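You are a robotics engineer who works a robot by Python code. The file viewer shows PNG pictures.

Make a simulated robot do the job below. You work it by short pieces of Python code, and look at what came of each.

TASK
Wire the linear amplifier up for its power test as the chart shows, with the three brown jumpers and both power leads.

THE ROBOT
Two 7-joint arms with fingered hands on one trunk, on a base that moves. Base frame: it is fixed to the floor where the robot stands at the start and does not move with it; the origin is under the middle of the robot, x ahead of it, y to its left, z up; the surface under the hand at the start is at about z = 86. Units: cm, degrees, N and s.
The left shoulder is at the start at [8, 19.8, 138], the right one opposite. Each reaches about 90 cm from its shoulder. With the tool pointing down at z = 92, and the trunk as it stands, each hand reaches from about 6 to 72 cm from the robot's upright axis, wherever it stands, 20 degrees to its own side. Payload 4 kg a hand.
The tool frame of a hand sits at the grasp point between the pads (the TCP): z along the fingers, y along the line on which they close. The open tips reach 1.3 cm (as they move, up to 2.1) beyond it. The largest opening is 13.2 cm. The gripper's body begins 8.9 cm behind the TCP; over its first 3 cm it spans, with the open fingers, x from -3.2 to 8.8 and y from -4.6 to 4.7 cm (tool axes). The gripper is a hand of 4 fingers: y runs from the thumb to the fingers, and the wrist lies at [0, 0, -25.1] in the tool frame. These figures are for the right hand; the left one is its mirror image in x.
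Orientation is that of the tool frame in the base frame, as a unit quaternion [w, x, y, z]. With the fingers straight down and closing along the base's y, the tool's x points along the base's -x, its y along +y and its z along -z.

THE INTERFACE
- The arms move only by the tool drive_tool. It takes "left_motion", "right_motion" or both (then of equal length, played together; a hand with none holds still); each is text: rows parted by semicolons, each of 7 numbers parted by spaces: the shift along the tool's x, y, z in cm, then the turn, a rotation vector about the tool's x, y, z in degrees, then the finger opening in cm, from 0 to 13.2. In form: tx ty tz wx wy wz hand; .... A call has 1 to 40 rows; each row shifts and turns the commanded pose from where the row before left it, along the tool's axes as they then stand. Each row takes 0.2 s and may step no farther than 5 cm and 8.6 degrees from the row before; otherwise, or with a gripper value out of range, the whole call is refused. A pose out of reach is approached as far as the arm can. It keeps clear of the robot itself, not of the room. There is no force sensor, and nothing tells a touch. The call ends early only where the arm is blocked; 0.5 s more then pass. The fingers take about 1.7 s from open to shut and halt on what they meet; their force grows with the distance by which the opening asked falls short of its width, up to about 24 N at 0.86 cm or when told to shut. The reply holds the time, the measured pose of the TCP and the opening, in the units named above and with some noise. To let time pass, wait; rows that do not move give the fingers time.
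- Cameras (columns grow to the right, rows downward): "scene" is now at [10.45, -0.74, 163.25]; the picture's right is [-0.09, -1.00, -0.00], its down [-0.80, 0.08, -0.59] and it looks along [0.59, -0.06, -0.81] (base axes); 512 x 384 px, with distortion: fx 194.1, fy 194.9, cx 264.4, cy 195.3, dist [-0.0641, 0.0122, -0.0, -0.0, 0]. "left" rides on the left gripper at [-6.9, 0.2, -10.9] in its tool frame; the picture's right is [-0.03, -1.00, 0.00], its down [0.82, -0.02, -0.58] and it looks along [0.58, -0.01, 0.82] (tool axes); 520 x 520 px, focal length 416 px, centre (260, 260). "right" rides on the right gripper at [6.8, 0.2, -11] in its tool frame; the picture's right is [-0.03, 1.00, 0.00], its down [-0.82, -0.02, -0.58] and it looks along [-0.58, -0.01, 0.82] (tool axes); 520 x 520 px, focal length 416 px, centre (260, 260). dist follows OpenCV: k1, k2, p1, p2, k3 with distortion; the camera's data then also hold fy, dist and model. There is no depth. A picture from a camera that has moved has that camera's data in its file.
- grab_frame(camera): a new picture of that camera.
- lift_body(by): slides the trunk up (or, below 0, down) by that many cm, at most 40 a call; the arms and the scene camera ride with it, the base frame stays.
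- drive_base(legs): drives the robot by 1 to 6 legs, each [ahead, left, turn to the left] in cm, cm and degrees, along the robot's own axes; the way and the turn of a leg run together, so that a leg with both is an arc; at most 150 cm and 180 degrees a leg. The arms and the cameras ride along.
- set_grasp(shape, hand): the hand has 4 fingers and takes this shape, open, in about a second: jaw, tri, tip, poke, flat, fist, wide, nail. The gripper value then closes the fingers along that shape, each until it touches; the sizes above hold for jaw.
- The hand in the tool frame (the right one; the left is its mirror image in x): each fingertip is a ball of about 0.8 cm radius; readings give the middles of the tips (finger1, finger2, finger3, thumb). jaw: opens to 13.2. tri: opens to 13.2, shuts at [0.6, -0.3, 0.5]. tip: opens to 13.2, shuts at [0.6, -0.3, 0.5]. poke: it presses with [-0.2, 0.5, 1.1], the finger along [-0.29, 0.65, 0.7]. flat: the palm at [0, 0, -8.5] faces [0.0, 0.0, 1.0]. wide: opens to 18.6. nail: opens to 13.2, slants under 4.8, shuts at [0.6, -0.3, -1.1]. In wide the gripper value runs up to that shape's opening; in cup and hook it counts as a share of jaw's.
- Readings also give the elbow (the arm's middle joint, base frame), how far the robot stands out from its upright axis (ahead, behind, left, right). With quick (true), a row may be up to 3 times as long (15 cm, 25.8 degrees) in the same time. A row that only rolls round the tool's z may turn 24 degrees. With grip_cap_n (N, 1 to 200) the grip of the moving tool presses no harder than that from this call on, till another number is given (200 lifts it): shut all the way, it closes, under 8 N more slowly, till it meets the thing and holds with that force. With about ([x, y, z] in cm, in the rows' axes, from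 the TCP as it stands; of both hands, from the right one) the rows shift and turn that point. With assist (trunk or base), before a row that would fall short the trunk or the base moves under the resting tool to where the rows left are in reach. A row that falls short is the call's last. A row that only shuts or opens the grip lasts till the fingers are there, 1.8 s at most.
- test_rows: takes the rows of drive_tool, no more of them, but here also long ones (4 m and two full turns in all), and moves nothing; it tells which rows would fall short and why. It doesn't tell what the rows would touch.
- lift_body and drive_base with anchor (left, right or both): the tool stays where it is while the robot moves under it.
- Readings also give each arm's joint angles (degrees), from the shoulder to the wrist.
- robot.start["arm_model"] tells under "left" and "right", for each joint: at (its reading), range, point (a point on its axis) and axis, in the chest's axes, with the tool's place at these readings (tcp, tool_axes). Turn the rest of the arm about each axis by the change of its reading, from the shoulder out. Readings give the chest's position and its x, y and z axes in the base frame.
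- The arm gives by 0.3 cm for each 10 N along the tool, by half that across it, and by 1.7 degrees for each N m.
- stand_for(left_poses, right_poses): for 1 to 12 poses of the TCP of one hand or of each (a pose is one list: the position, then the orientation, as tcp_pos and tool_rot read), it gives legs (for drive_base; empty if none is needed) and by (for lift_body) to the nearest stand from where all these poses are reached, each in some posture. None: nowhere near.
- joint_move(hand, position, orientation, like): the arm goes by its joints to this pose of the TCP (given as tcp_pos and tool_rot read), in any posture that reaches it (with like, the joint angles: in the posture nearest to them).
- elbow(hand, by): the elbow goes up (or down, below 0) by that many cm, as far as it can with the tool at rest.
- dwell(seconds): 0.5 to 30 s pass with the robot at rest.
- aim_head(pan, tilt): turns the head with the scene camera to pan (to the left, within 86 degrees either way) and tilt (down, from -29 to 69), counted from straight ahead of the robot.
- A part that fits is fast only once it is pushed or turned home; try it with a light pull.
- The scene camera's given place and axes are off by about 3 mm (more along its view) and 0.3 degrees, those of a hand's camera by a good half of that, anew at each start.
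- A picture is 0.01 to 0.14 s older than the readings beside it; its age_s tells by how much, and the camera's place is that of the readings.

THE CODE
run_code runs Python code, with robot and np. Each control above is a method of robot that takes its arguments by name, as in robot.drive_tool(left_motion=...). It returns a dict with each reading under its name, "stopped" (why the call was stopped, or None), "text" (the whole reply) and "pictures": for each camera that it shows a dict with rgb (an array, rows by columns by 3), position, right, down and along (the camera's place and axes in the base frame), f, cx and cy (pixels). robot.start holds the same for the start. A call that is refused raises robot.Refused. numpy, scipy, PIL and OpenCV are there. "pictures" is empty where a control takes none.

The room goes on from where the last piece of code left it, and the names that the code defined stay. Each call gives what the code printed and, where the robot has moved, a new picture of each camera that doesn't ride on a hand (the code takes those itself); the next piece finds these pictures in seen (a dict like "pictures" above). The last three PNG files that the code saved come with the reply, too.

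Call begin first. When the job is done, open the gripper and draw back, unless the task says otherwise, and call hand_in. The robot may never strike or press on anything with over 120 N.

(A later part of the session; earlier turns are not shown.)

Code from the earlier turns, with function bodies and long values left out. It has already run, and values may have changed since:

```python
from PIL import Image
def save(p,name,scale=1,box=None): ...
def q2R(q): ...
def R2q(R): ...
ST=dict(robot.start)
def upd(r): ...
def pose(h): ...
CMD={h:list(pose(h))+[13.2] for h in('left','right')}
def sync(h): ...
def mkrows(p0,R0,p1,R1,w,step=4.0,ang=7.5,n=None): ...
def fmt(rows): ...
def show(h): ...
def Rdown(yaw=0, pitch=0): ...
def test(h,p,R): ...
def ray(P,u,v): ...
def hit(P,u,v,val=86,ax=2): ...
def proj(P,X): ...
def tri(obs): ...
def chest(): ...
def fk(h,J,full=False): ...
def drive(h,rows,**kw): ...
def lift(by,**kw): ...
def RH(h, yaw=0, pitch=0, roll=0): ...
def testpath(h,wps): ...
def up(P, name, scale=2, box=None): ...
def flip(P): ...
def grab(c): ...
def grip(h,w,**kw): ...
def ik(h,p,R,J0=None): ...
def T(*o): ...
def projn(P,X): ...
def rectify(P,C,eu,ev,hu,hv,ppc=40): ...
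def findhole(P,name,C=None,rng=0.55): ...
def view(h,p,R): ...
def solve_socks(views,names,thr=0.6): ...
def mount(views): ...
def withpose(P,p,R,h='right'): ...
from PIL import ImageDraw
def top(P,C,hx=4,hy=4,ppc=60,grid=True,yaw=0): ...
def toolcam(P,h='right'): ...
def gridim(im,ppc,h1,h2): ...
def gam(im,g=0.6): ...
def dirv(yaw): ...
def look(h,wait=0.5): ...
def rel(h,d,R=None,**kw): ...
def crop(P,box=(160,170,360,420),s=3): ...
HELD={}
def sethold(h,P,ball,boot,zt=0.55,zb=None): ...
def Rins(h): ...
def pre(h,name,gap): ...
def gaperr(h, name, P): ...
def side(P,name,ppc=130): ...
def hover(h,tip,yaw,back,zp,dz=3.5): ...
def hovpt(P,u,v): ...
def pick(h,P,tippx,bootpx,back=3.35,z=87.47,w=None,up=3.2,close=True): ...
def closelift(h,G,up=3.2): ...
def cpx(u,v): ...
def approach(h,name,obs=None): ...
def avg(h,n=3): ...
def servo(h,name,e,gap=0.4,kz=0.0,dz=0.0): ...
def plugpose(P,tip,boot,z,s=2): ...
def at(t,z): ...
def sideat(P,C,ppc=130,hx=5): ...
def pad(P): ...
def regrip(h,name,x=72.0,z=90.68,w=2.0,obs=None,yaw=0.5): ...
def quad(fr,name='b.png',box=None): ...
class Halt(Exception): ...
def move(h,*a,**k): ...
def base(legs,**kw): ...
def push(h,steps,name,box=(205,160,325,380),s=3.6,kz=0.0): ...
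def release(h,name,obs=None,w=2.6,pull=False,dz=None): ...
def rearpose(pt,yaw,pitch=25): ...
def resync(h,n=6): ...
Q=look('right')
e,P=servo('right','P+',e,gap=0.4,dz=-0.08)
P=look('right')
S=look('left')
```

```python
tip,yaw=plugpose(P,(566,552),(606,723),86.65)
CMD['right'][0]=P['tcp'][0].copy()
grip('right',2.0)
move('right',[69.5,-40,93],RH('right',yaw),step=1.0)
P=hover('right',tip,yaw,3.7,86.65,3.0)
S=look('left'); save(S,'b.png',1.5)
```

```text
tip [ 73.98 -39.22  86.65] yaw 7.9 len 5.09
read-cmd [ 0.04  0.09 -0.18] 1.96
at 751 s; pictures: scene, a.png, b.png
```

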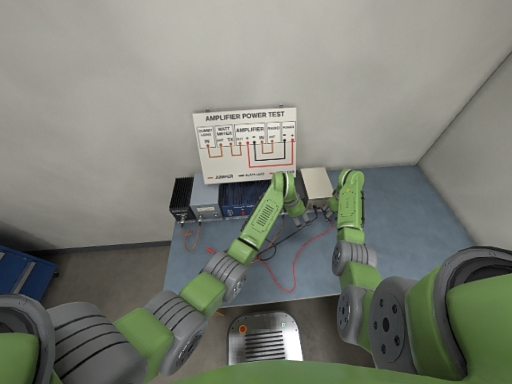

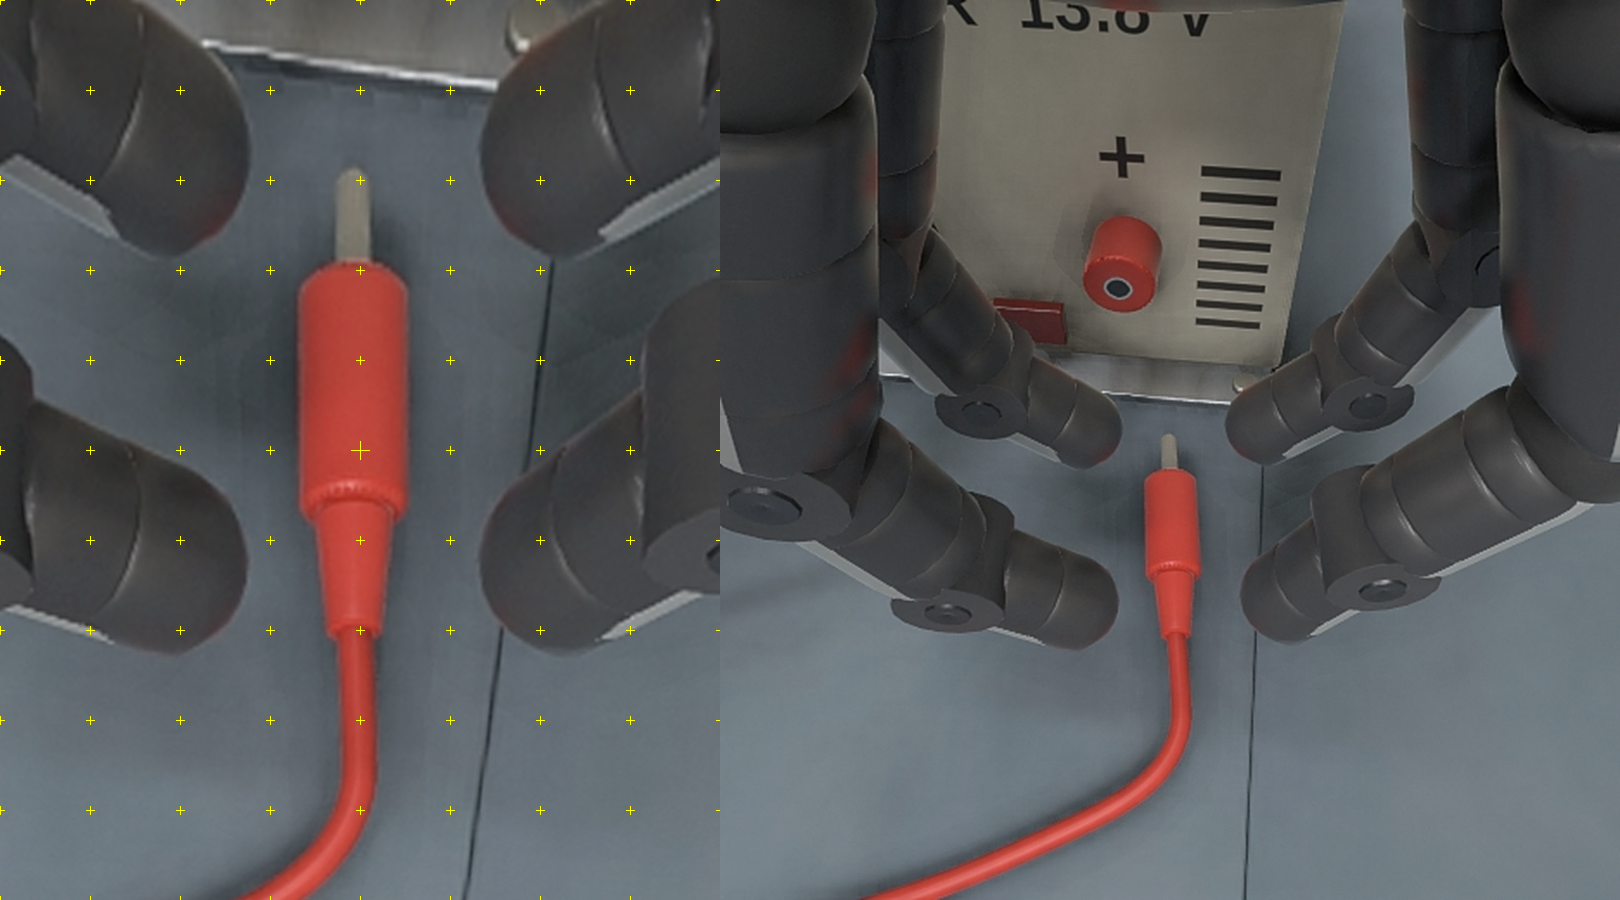

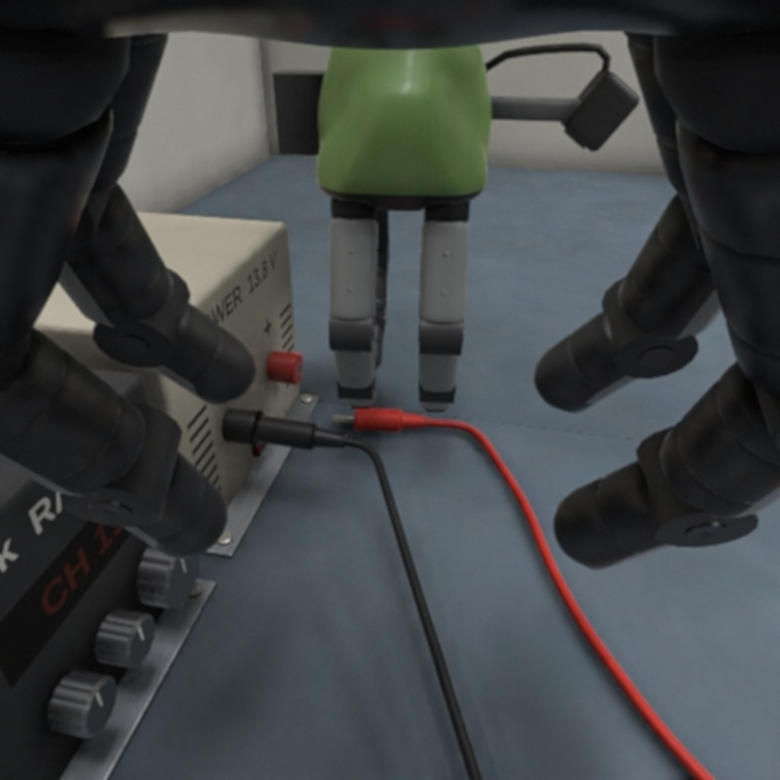

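```python
G=pick('right',P,(352,167),(355,634),back=3.65,z=87.5,close=False); pad(G); print(CMD['right'][0],ST['right_fingertips'])
S=look('left'); save(S,'c.png',4,(150,200,350,330))
```

```text
tip [ 74.11 -39.11  86.65] yaw 8.3 len 5.19
down [ 70.45 -39.5   87.41]
[ 70.46 -39.72  87.5 ] [[1.79, 1.78, 0.64], [-1.86, 1.82, 0.56], [-1.84, -1.79, 0.59], [1.86, -1.88, 0.46]]
at 753 s; pictures: scene, b.png, c.png
```

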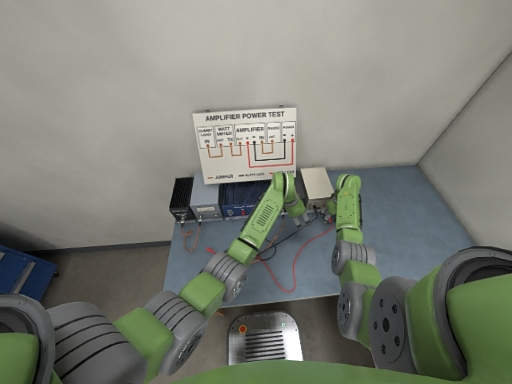

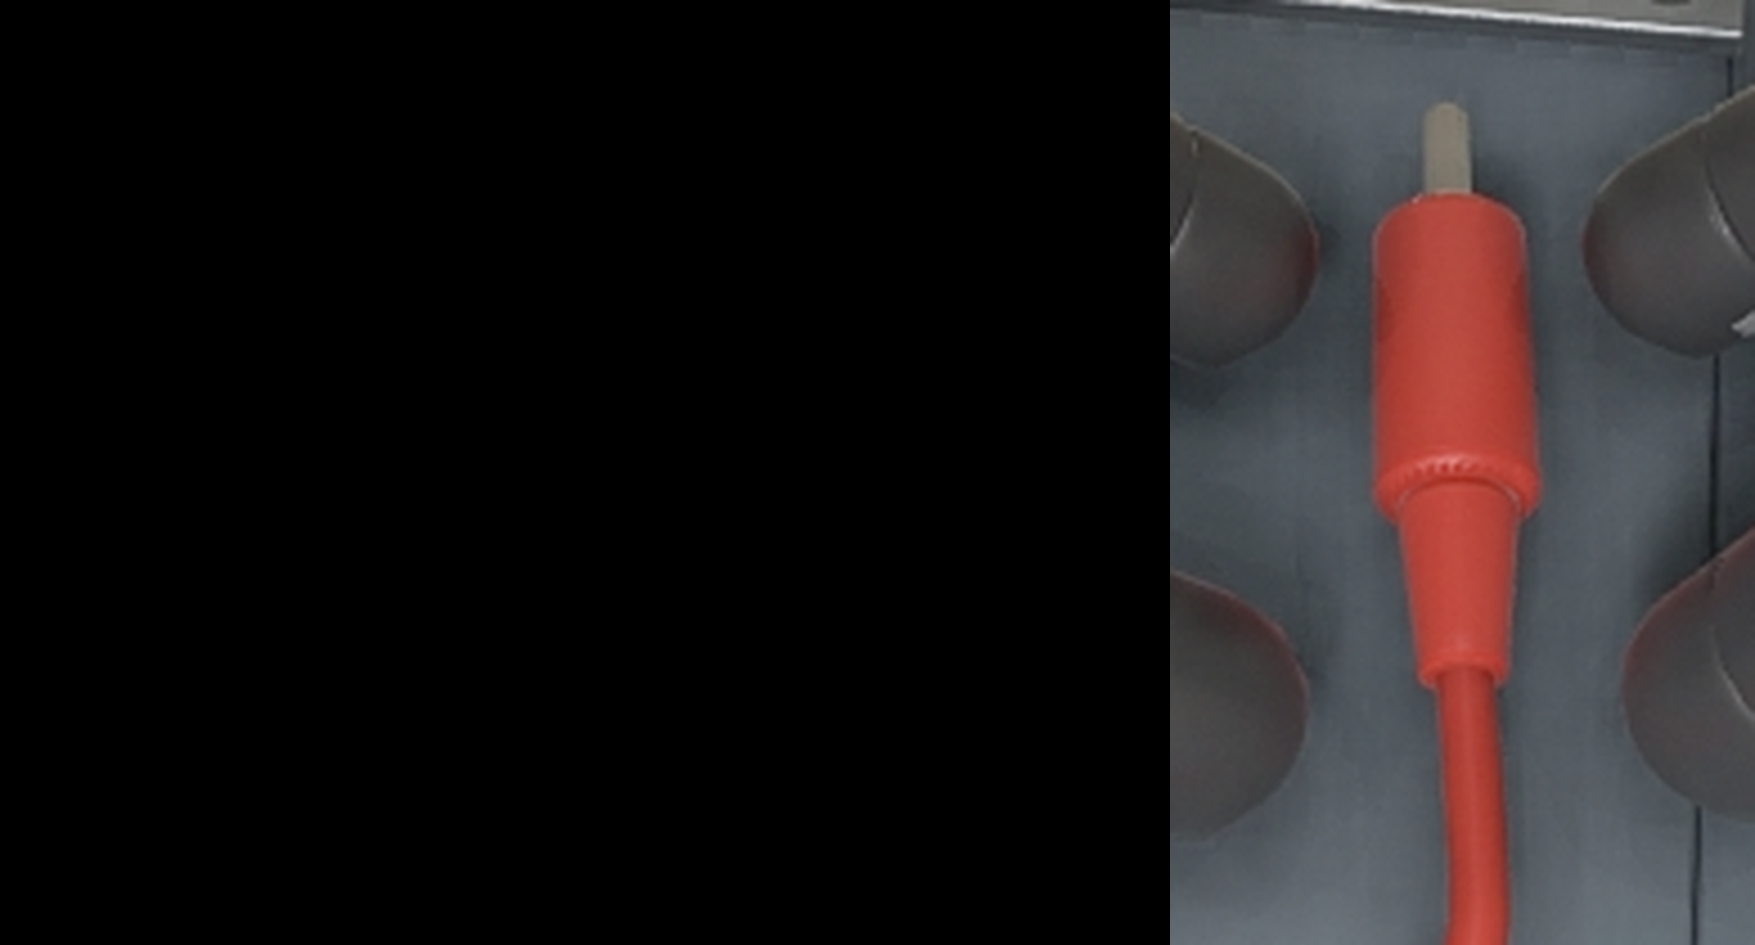

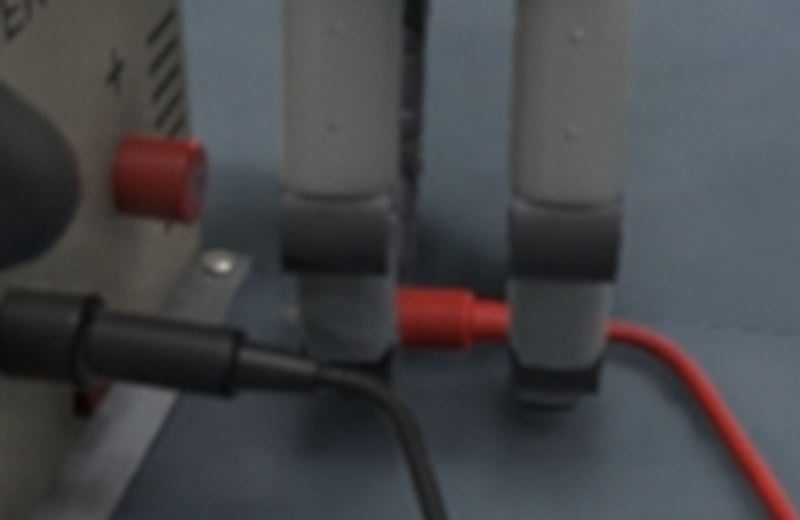

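```python
def redrows(P,box=(245,195,285,345)):
    im=P['rgb'][box[1]:box[3],box[0]:box[2]].astype(float); r=im[...,0]-0.5*(im[...,1]+im[...,2])
    m=np.clip(r/np.percentile(r,90),0,1); prof=m.max(1)
    i=np.argmax(prof>0.5); v=box[1]+i-1+(0.5-prof[i-1])/(prof[i]-prof[i-1])
    rows=m[i+20:i+50]; wdt=rows.sum(1).mean(); u=box[0]+((rows*np.arange(m.shape[1])).sum()/rows.sum())
    return round(v,2),round(u,2),round(wdt,2)
print(redrows(G),G['tcp'][0])
for i in range(3):
    rel('right',[0,0,-0.1],step=0.1); G=look('right'); print(CMD['right'][0],redrows(G),G['tcp'][0],ST['right_fingertips'])
pad(G)
```

```text
(np.float64(232.51), np.float64(262.31), np.float64(30.07)) [ 70.45 -39.5   87.41]
[ 70.46 -39.72  87.4 ] (np.float64(229.86), np.float64(261.04), np.float64(28.76)) [ 70.3  -39.52  87.48] [[1.82, 1.7, 0.52], [-1.82, 1.78, 0.49], [-1.81, -1.77, 0.46], [1.86, -1.88, 0.46]]
[ 70.46 -39.72  87.3 ] (np.float64(229.63), np.float64(260.98), np.float64(28.76)) [ 70.3  -39.53  87.46] [[1.77, 1.89, 0.52], [-1.82, 1.78, 0.49], [-1.81, -1.77, 0.46], [1.86, -1.88, 0.46]]
[ 70.46 -39.72  87.2 ] (np.float64(230.09), np.float64(259.29), np.float64(26.84)) [ 70.44 -39.77  87.39] [[1.78, 1.72, 0.44], [-1.8, 1.89, 0.55], [-1.83, -1.77, 0.45], [1.86, -1.88, 0.46]]
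at 757 s; pictures: scene, b.png
```

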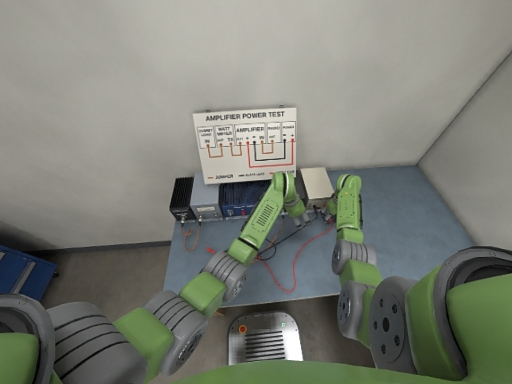

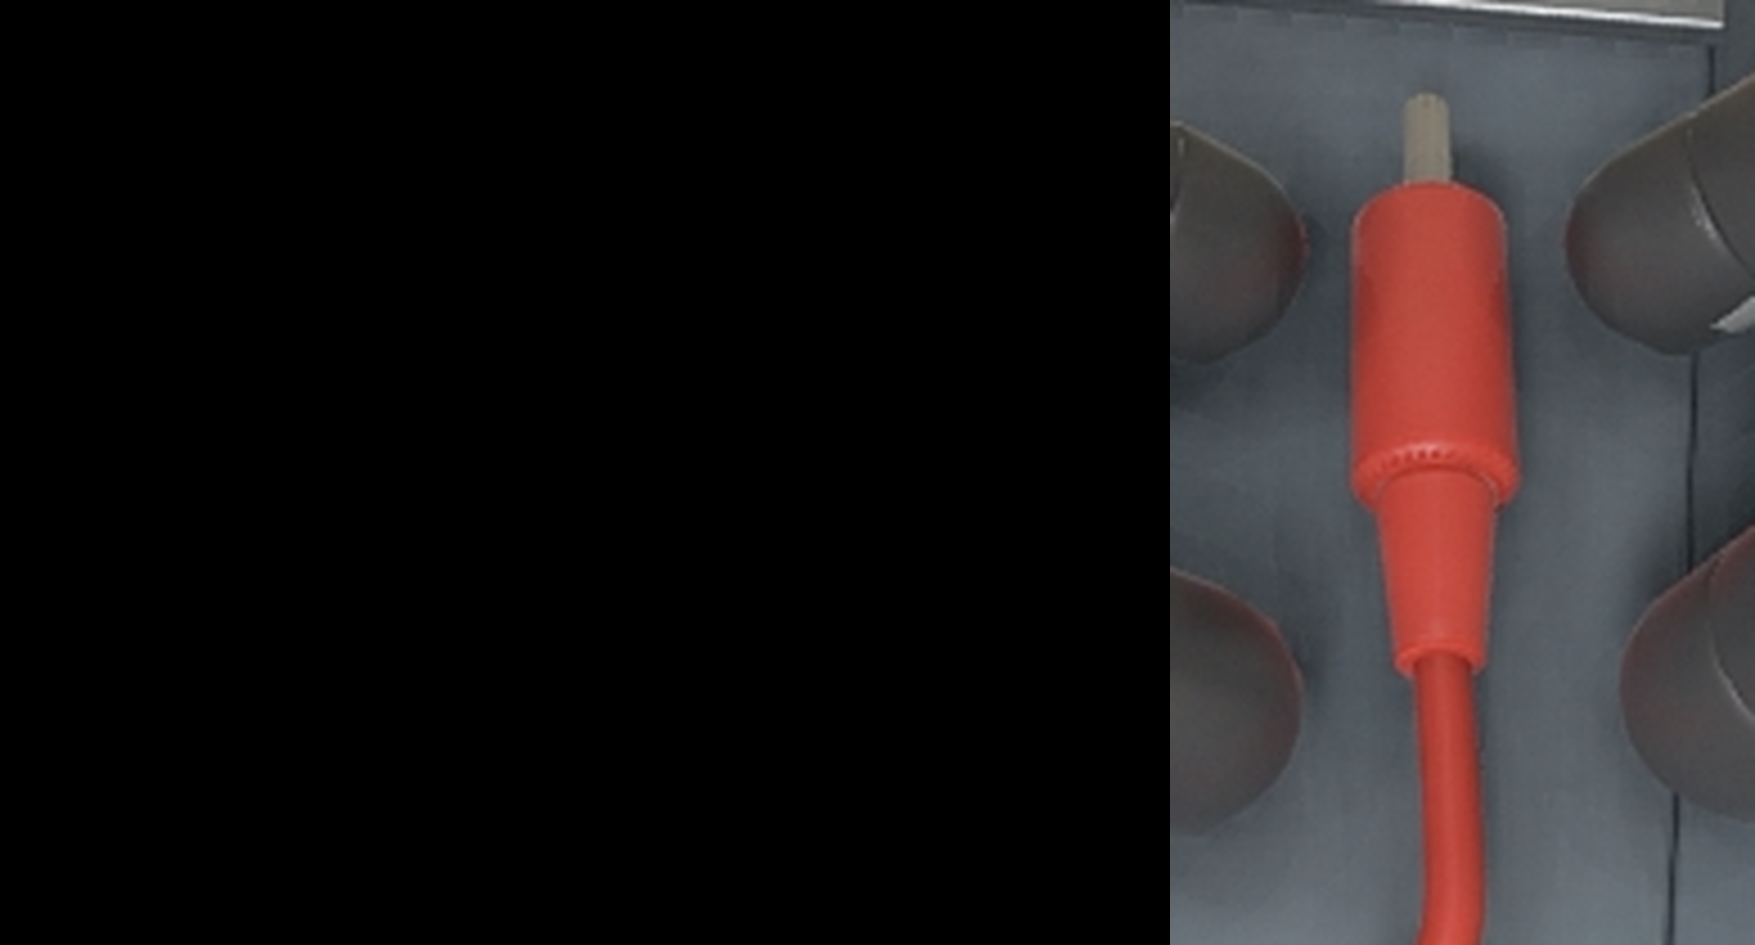

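```python
rel('right',[0.06,0.06,0.08],step=0.2); G=look('right')
G2=closelift('right',G,1.5)
rel('right',[-1.5,0.5,2.5],step=0.8); Q=look('right'); pad(Q)
```

```text
0.12 [[1.81, 0.96, 0.5], [-1.85, 1.02, 0.46], [-1.81, -0.98, 0.49], [1.77, -0.52, 0.57]]
at 763 s; pictures: scene, a.png, b.png
```

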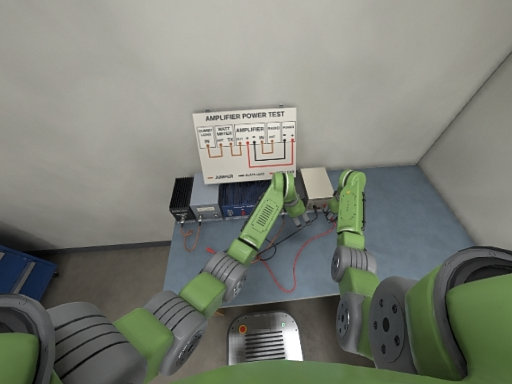

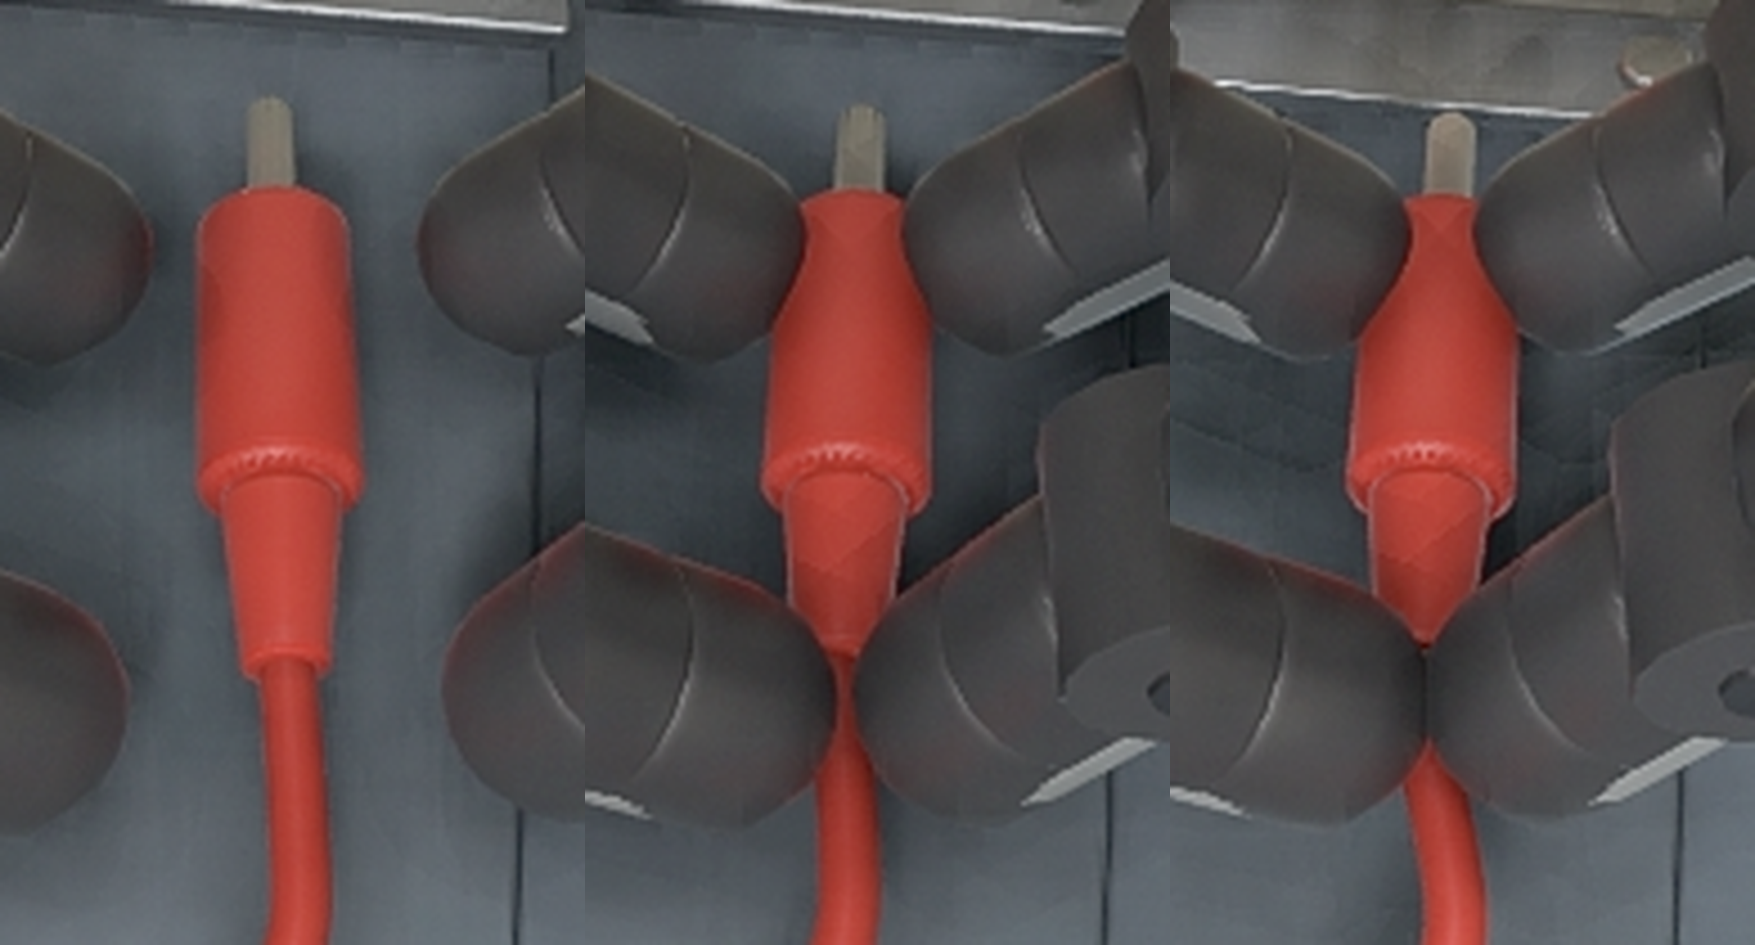

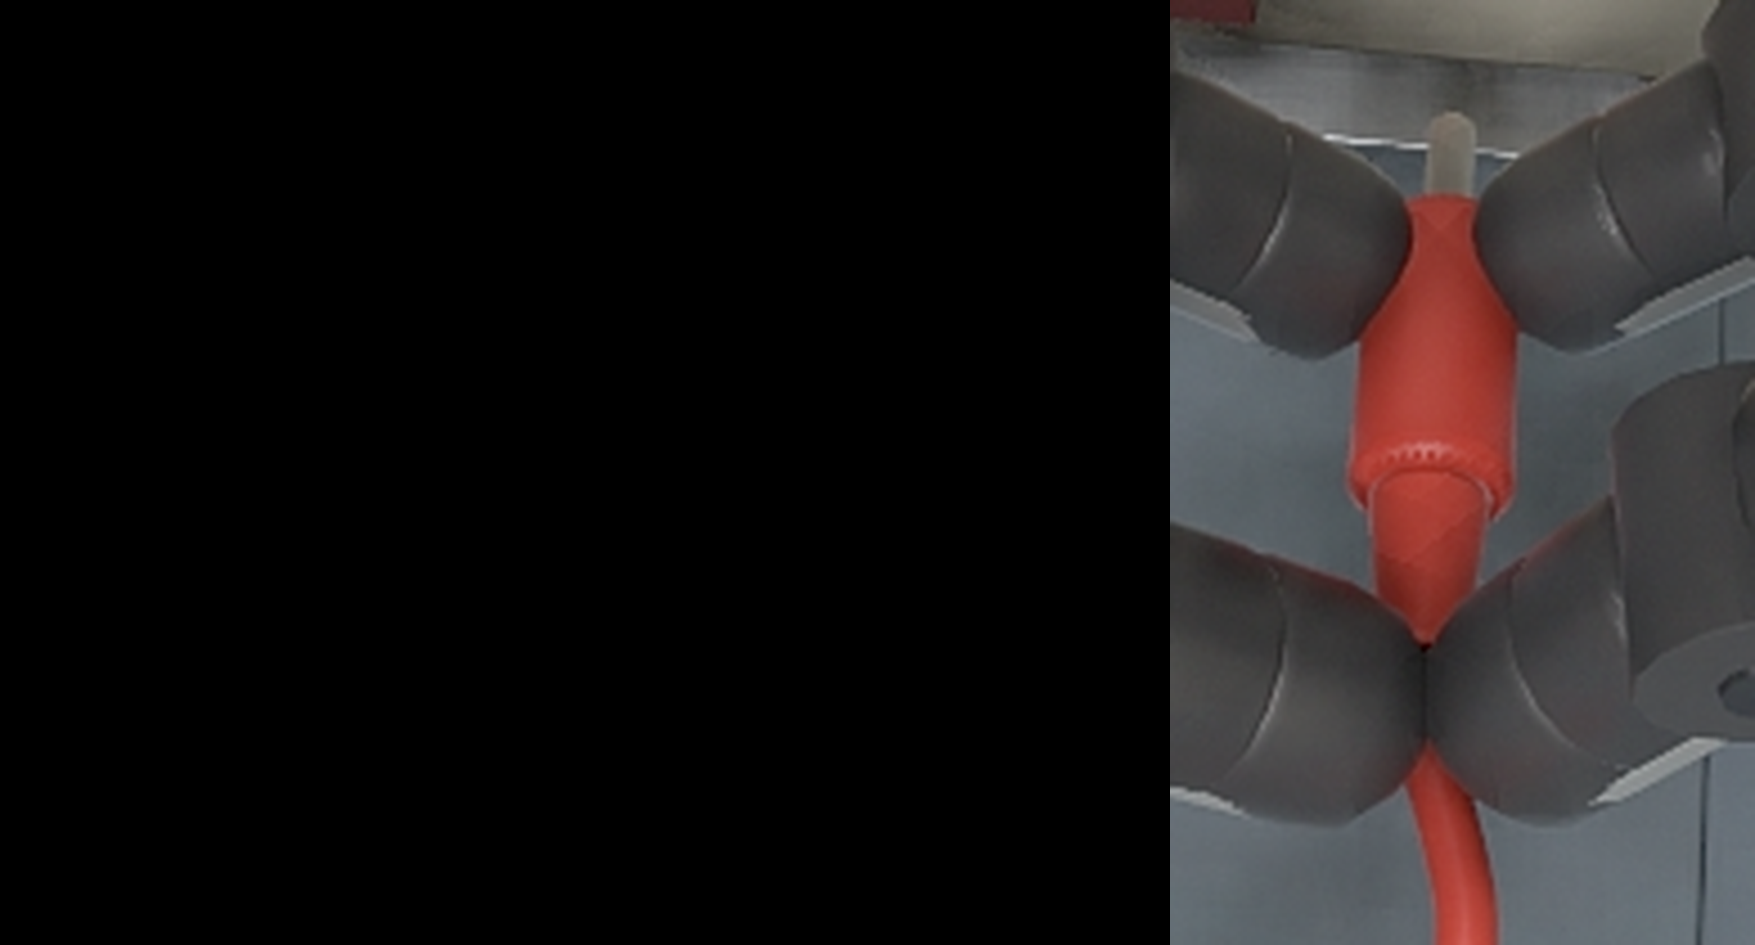

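```python
sethold('right',Q,cpx(1451,136),cpx(1423,668),1.0,0.74)
e=approach('right','P+')
S=avg('left'); Image.fromarray(side(S,'P+')).save('b.png')
```

```text
tip [-3.73 -0.2   1.01] dir [-1.   -0.07  0.05] len 5.163427897126003
hole-tip [2.35 0.06 0.19] score 0.81 px [263.29 172.14] | cmd [ 69.12 -38.05  91.03] read [ 69.02 -37.97  90.98]
hole-tip [ 1.2  -0.02  0.19] score 0.80 px [264.33 191.21] | cmd [ 70.32 -37.98  91.03] read [ 70.08 -37.96  90.95]
at 768 s; pictures: scene, a.png, b.png
```

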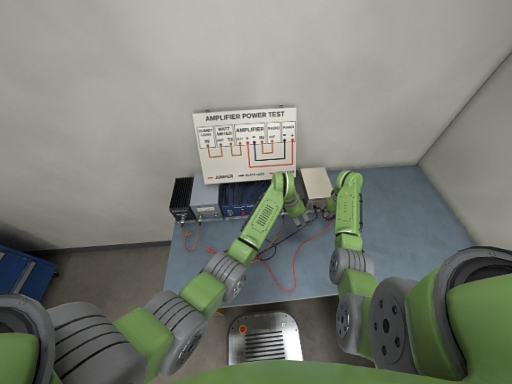

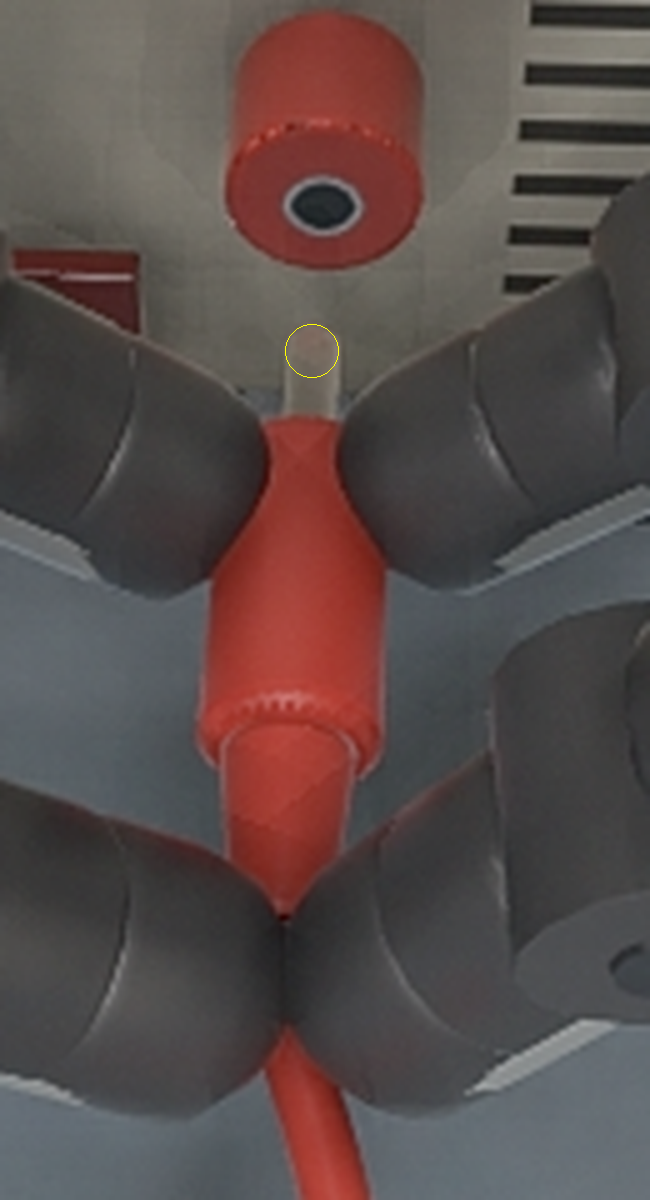

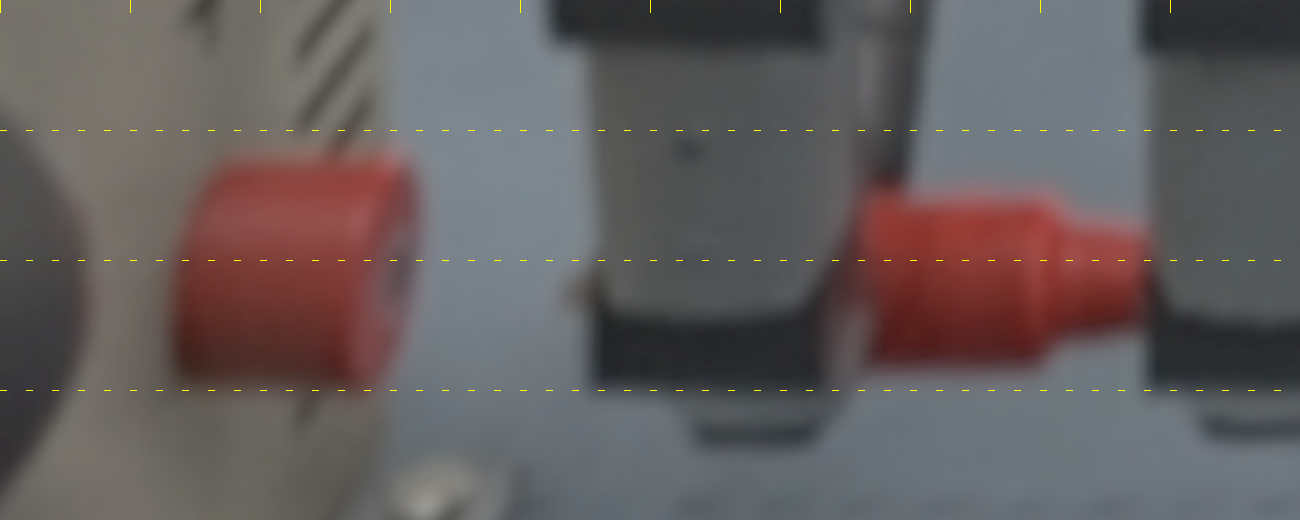

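```python
def both(h,name,obs,box=(225,170,305,260),n='a.png'):
    P=look(h); S=avg(obs); u,v=HELD[h]['px']; s=6.5
    im=Image.fromarray(crop(P,box,s)); d=ImageDraw.Draw(im); 
    d.ellipse([(u-box[0]-5.3)*s,(v-box[1]-5.3)*s,(u-box[0]+5.3)*s,(v-box[1]+5.3)*s],outline=(255,255,0))
    a=np.array(im); b=side(S,name)[:,100:1200]
    H=max(a.shape[0],b.shape[0]); f=lambda x: np.pad(x,((0,H-x.shape[0]),(0,0),(0,0)))
    out=np.hstack([f(a),f(b)]); Image.fromarray(out).save(n); gaperr(h,name,P); return P
rel('right',[0.85,-0.03,0.15],step=0.4); P=both('right','P+','left')
```

```text
hole-tip [ 0.41  0.01 -0.02] score 0.73 px [262.84 209.06] | cmd [ 71.17 -38.01  91.18] read [ 70.99 -38.09  90.91]
at 770 s; pictures: scene, a.png
```

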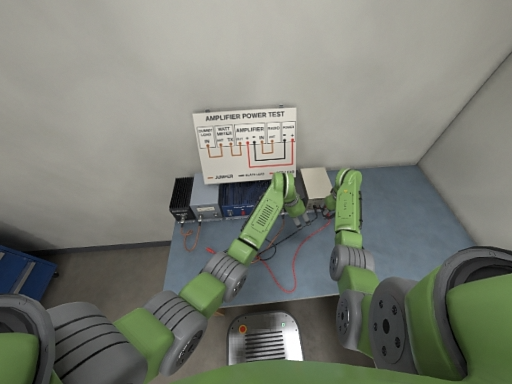

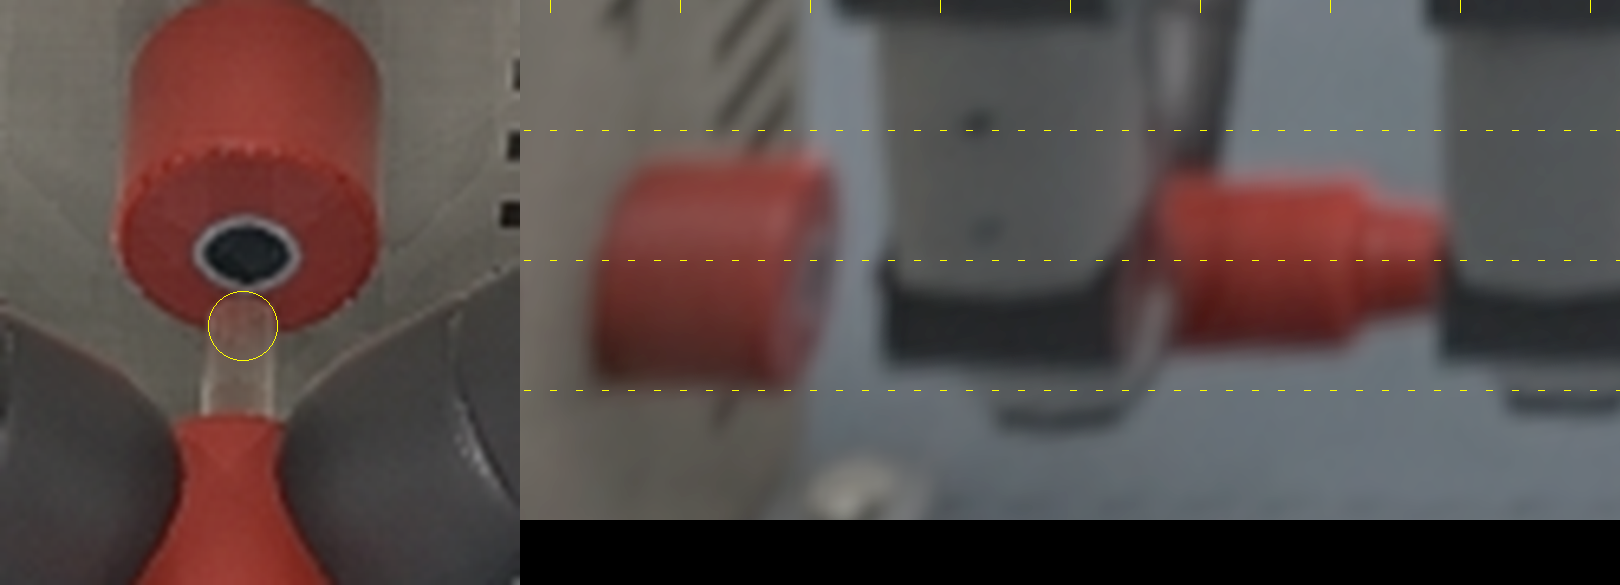

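```python
rel('right',[0.3,0,0],step=0.15); P=both('right','P+','left',n='b.png')
if abs(findhole(P,'P+')[0][0]-HELD['right']['px'][0])<2.5:
    rel('right',[0.25,0,0],step=0.13); P=both('right','P+','left',n='c.png')
```

```text
hole-tip [0.04 0.   0.08] score 0.65 px [262.56 214.28] | cmd [ 71.47 -38.01  91.18] read [ 71.4  -38.04  91.11]
hole-tip [-0.18 -0.   -0.03] score 0.50 px [262.48 220.27] | cmd [ 71.72 -38.01  91.18] read [ 71.66 -37.98  91.1 ]
at 776 s; pictures: scene, b.png, c.png
```

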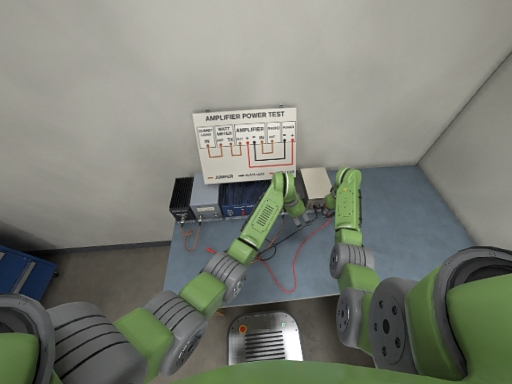

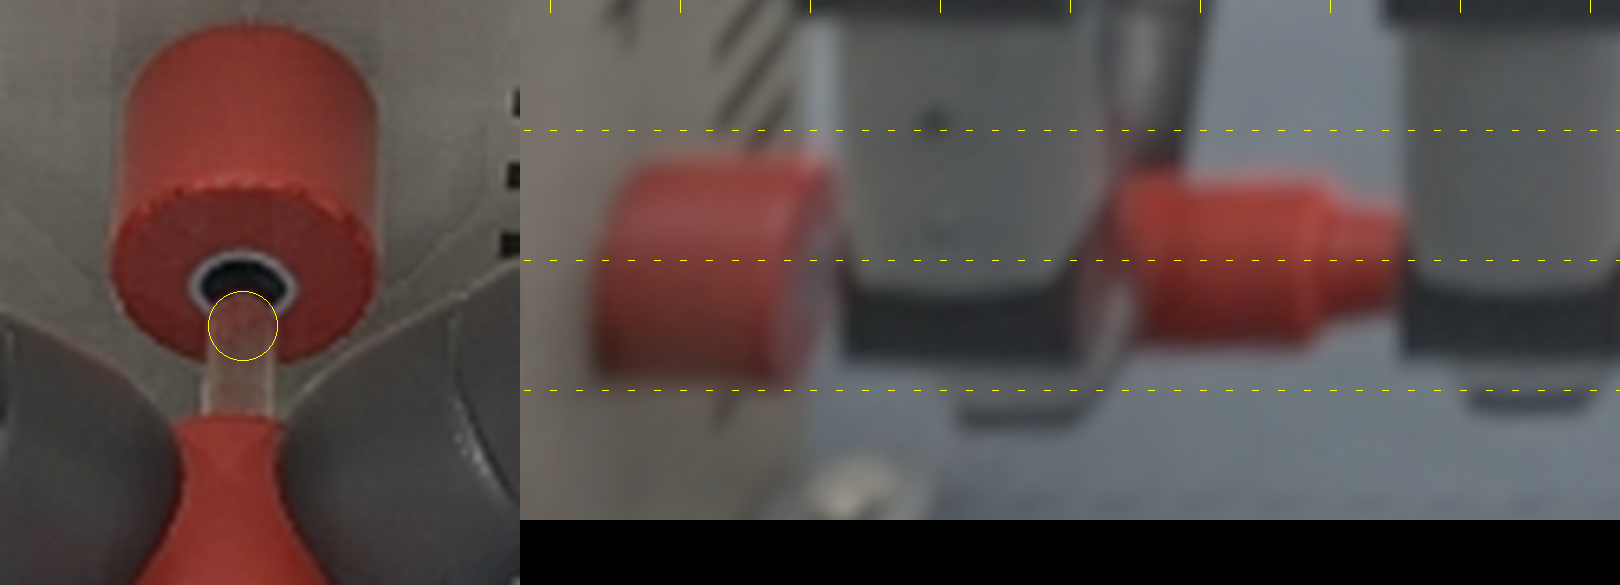

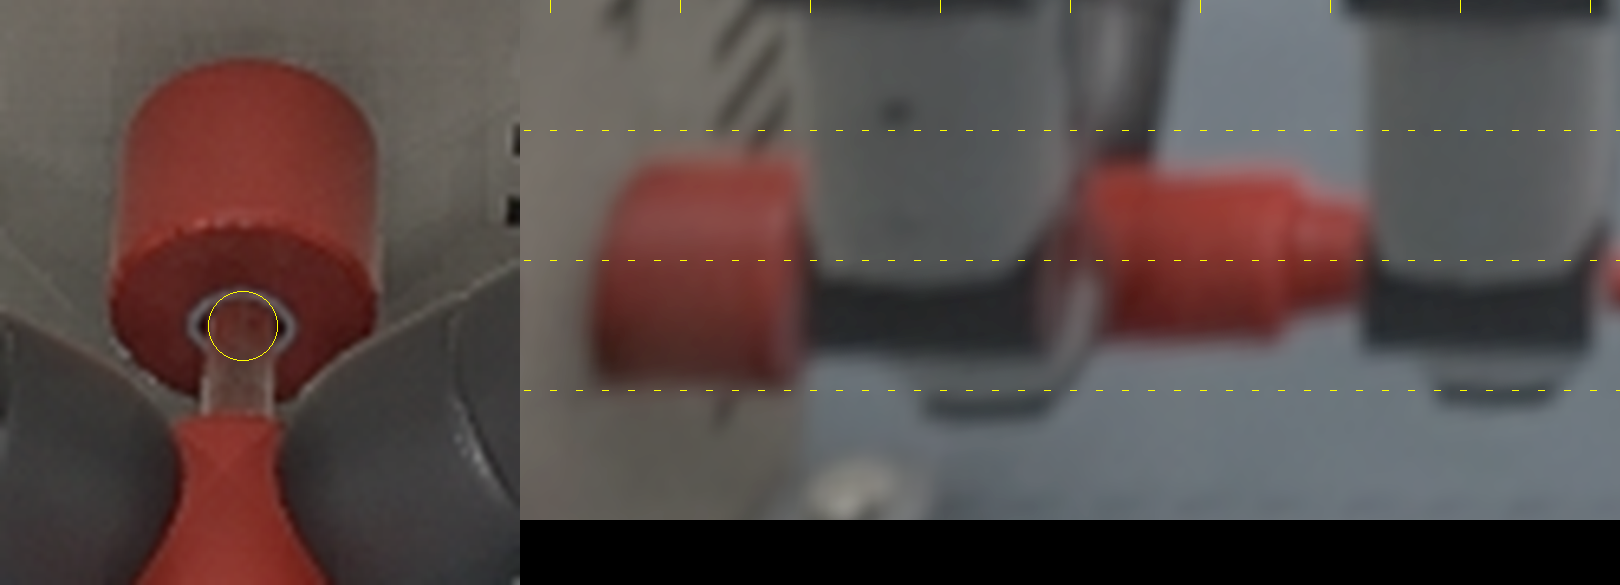

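```python
rel('right',[0.25,0,-0.03],step=0.13); P=both('right','P+','left',n='b.png'); print(redrows(P,(245,226,285,345)) if 0 else '')
rel('right',[0.3,0,0],step=0.13); P=both('right','P+','left',n='c.png'); print(ST['right_fingertips'])
```

```text
hole-tip [-0.43  0.01  0.06] score 0.46 px [261.77 223.63] | cmd [ 71.97 -38.01  91.15] read [ 71.85 -38.06  91.09]

hole-tip [-0.48  0.08 -0.16] score 0.40 px [260.16 228.5 ] | cmd [ 72.27 -38.01  91.15] read [ 71.93 -38.07  91.2 ]
[[1.84, 0.89, 0.53], [-1.71, 1.11, 0.57], [-1.85, -1.05, 0.55], [1.7, -0.56, 0.48]]
at 782 s; pictures: scene, b.png, c.png
```

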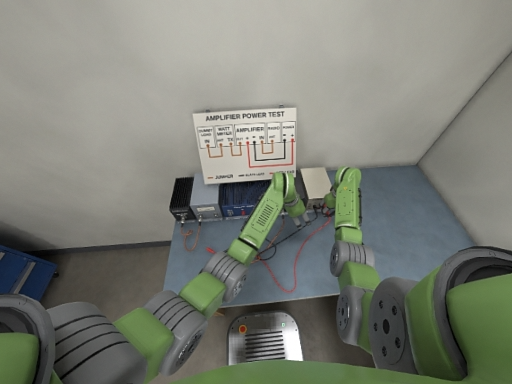

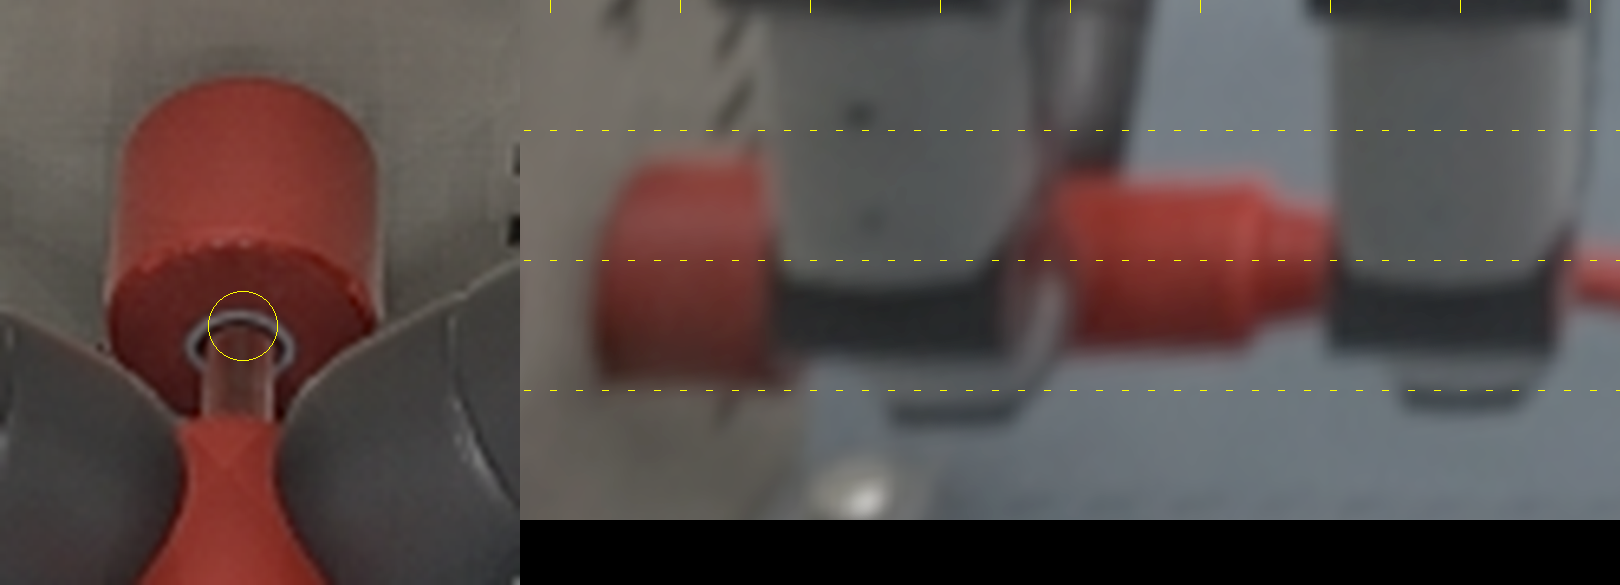

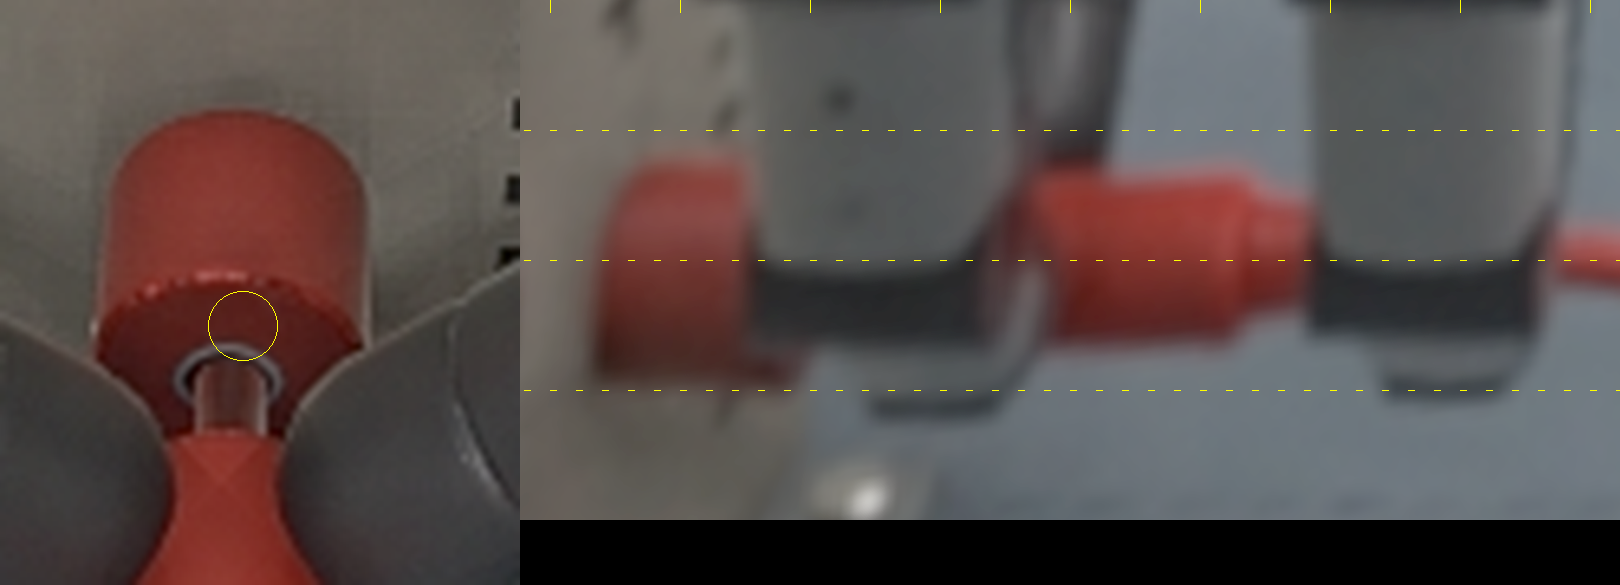

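```python
rel('right',[0.2,0.03,-0.17],step=0.13); P=both('right','P+','left',n='b.png')
rel('right',[0.25,0,-0.03],step=0.13); P=both('right','P+','left',n='c.png'); print(ST['right_fingertips'])
```

```text
hole-tip [-0.79  0.01 -0.02] score 0.32 px [261.5  232.03] | cmd [ 72.47 -37.98  90.98] read [ 72.18 -38.02  91.01]
hole-tip [-0.98  0.03  0.04] score 0.37 px [260.95 235.09] | cmd [ 72.72 -37.98  90.95] read [ 72.37 -38.08  91.06]
[[1.75, 0.88, 0.5], [-1.75, 1.18, 0.43], [-1.83, -0.99, 0.45], [1.74, -0.64, 0.49]]
at 788 s; pictures: scene, b.png, c.png
```

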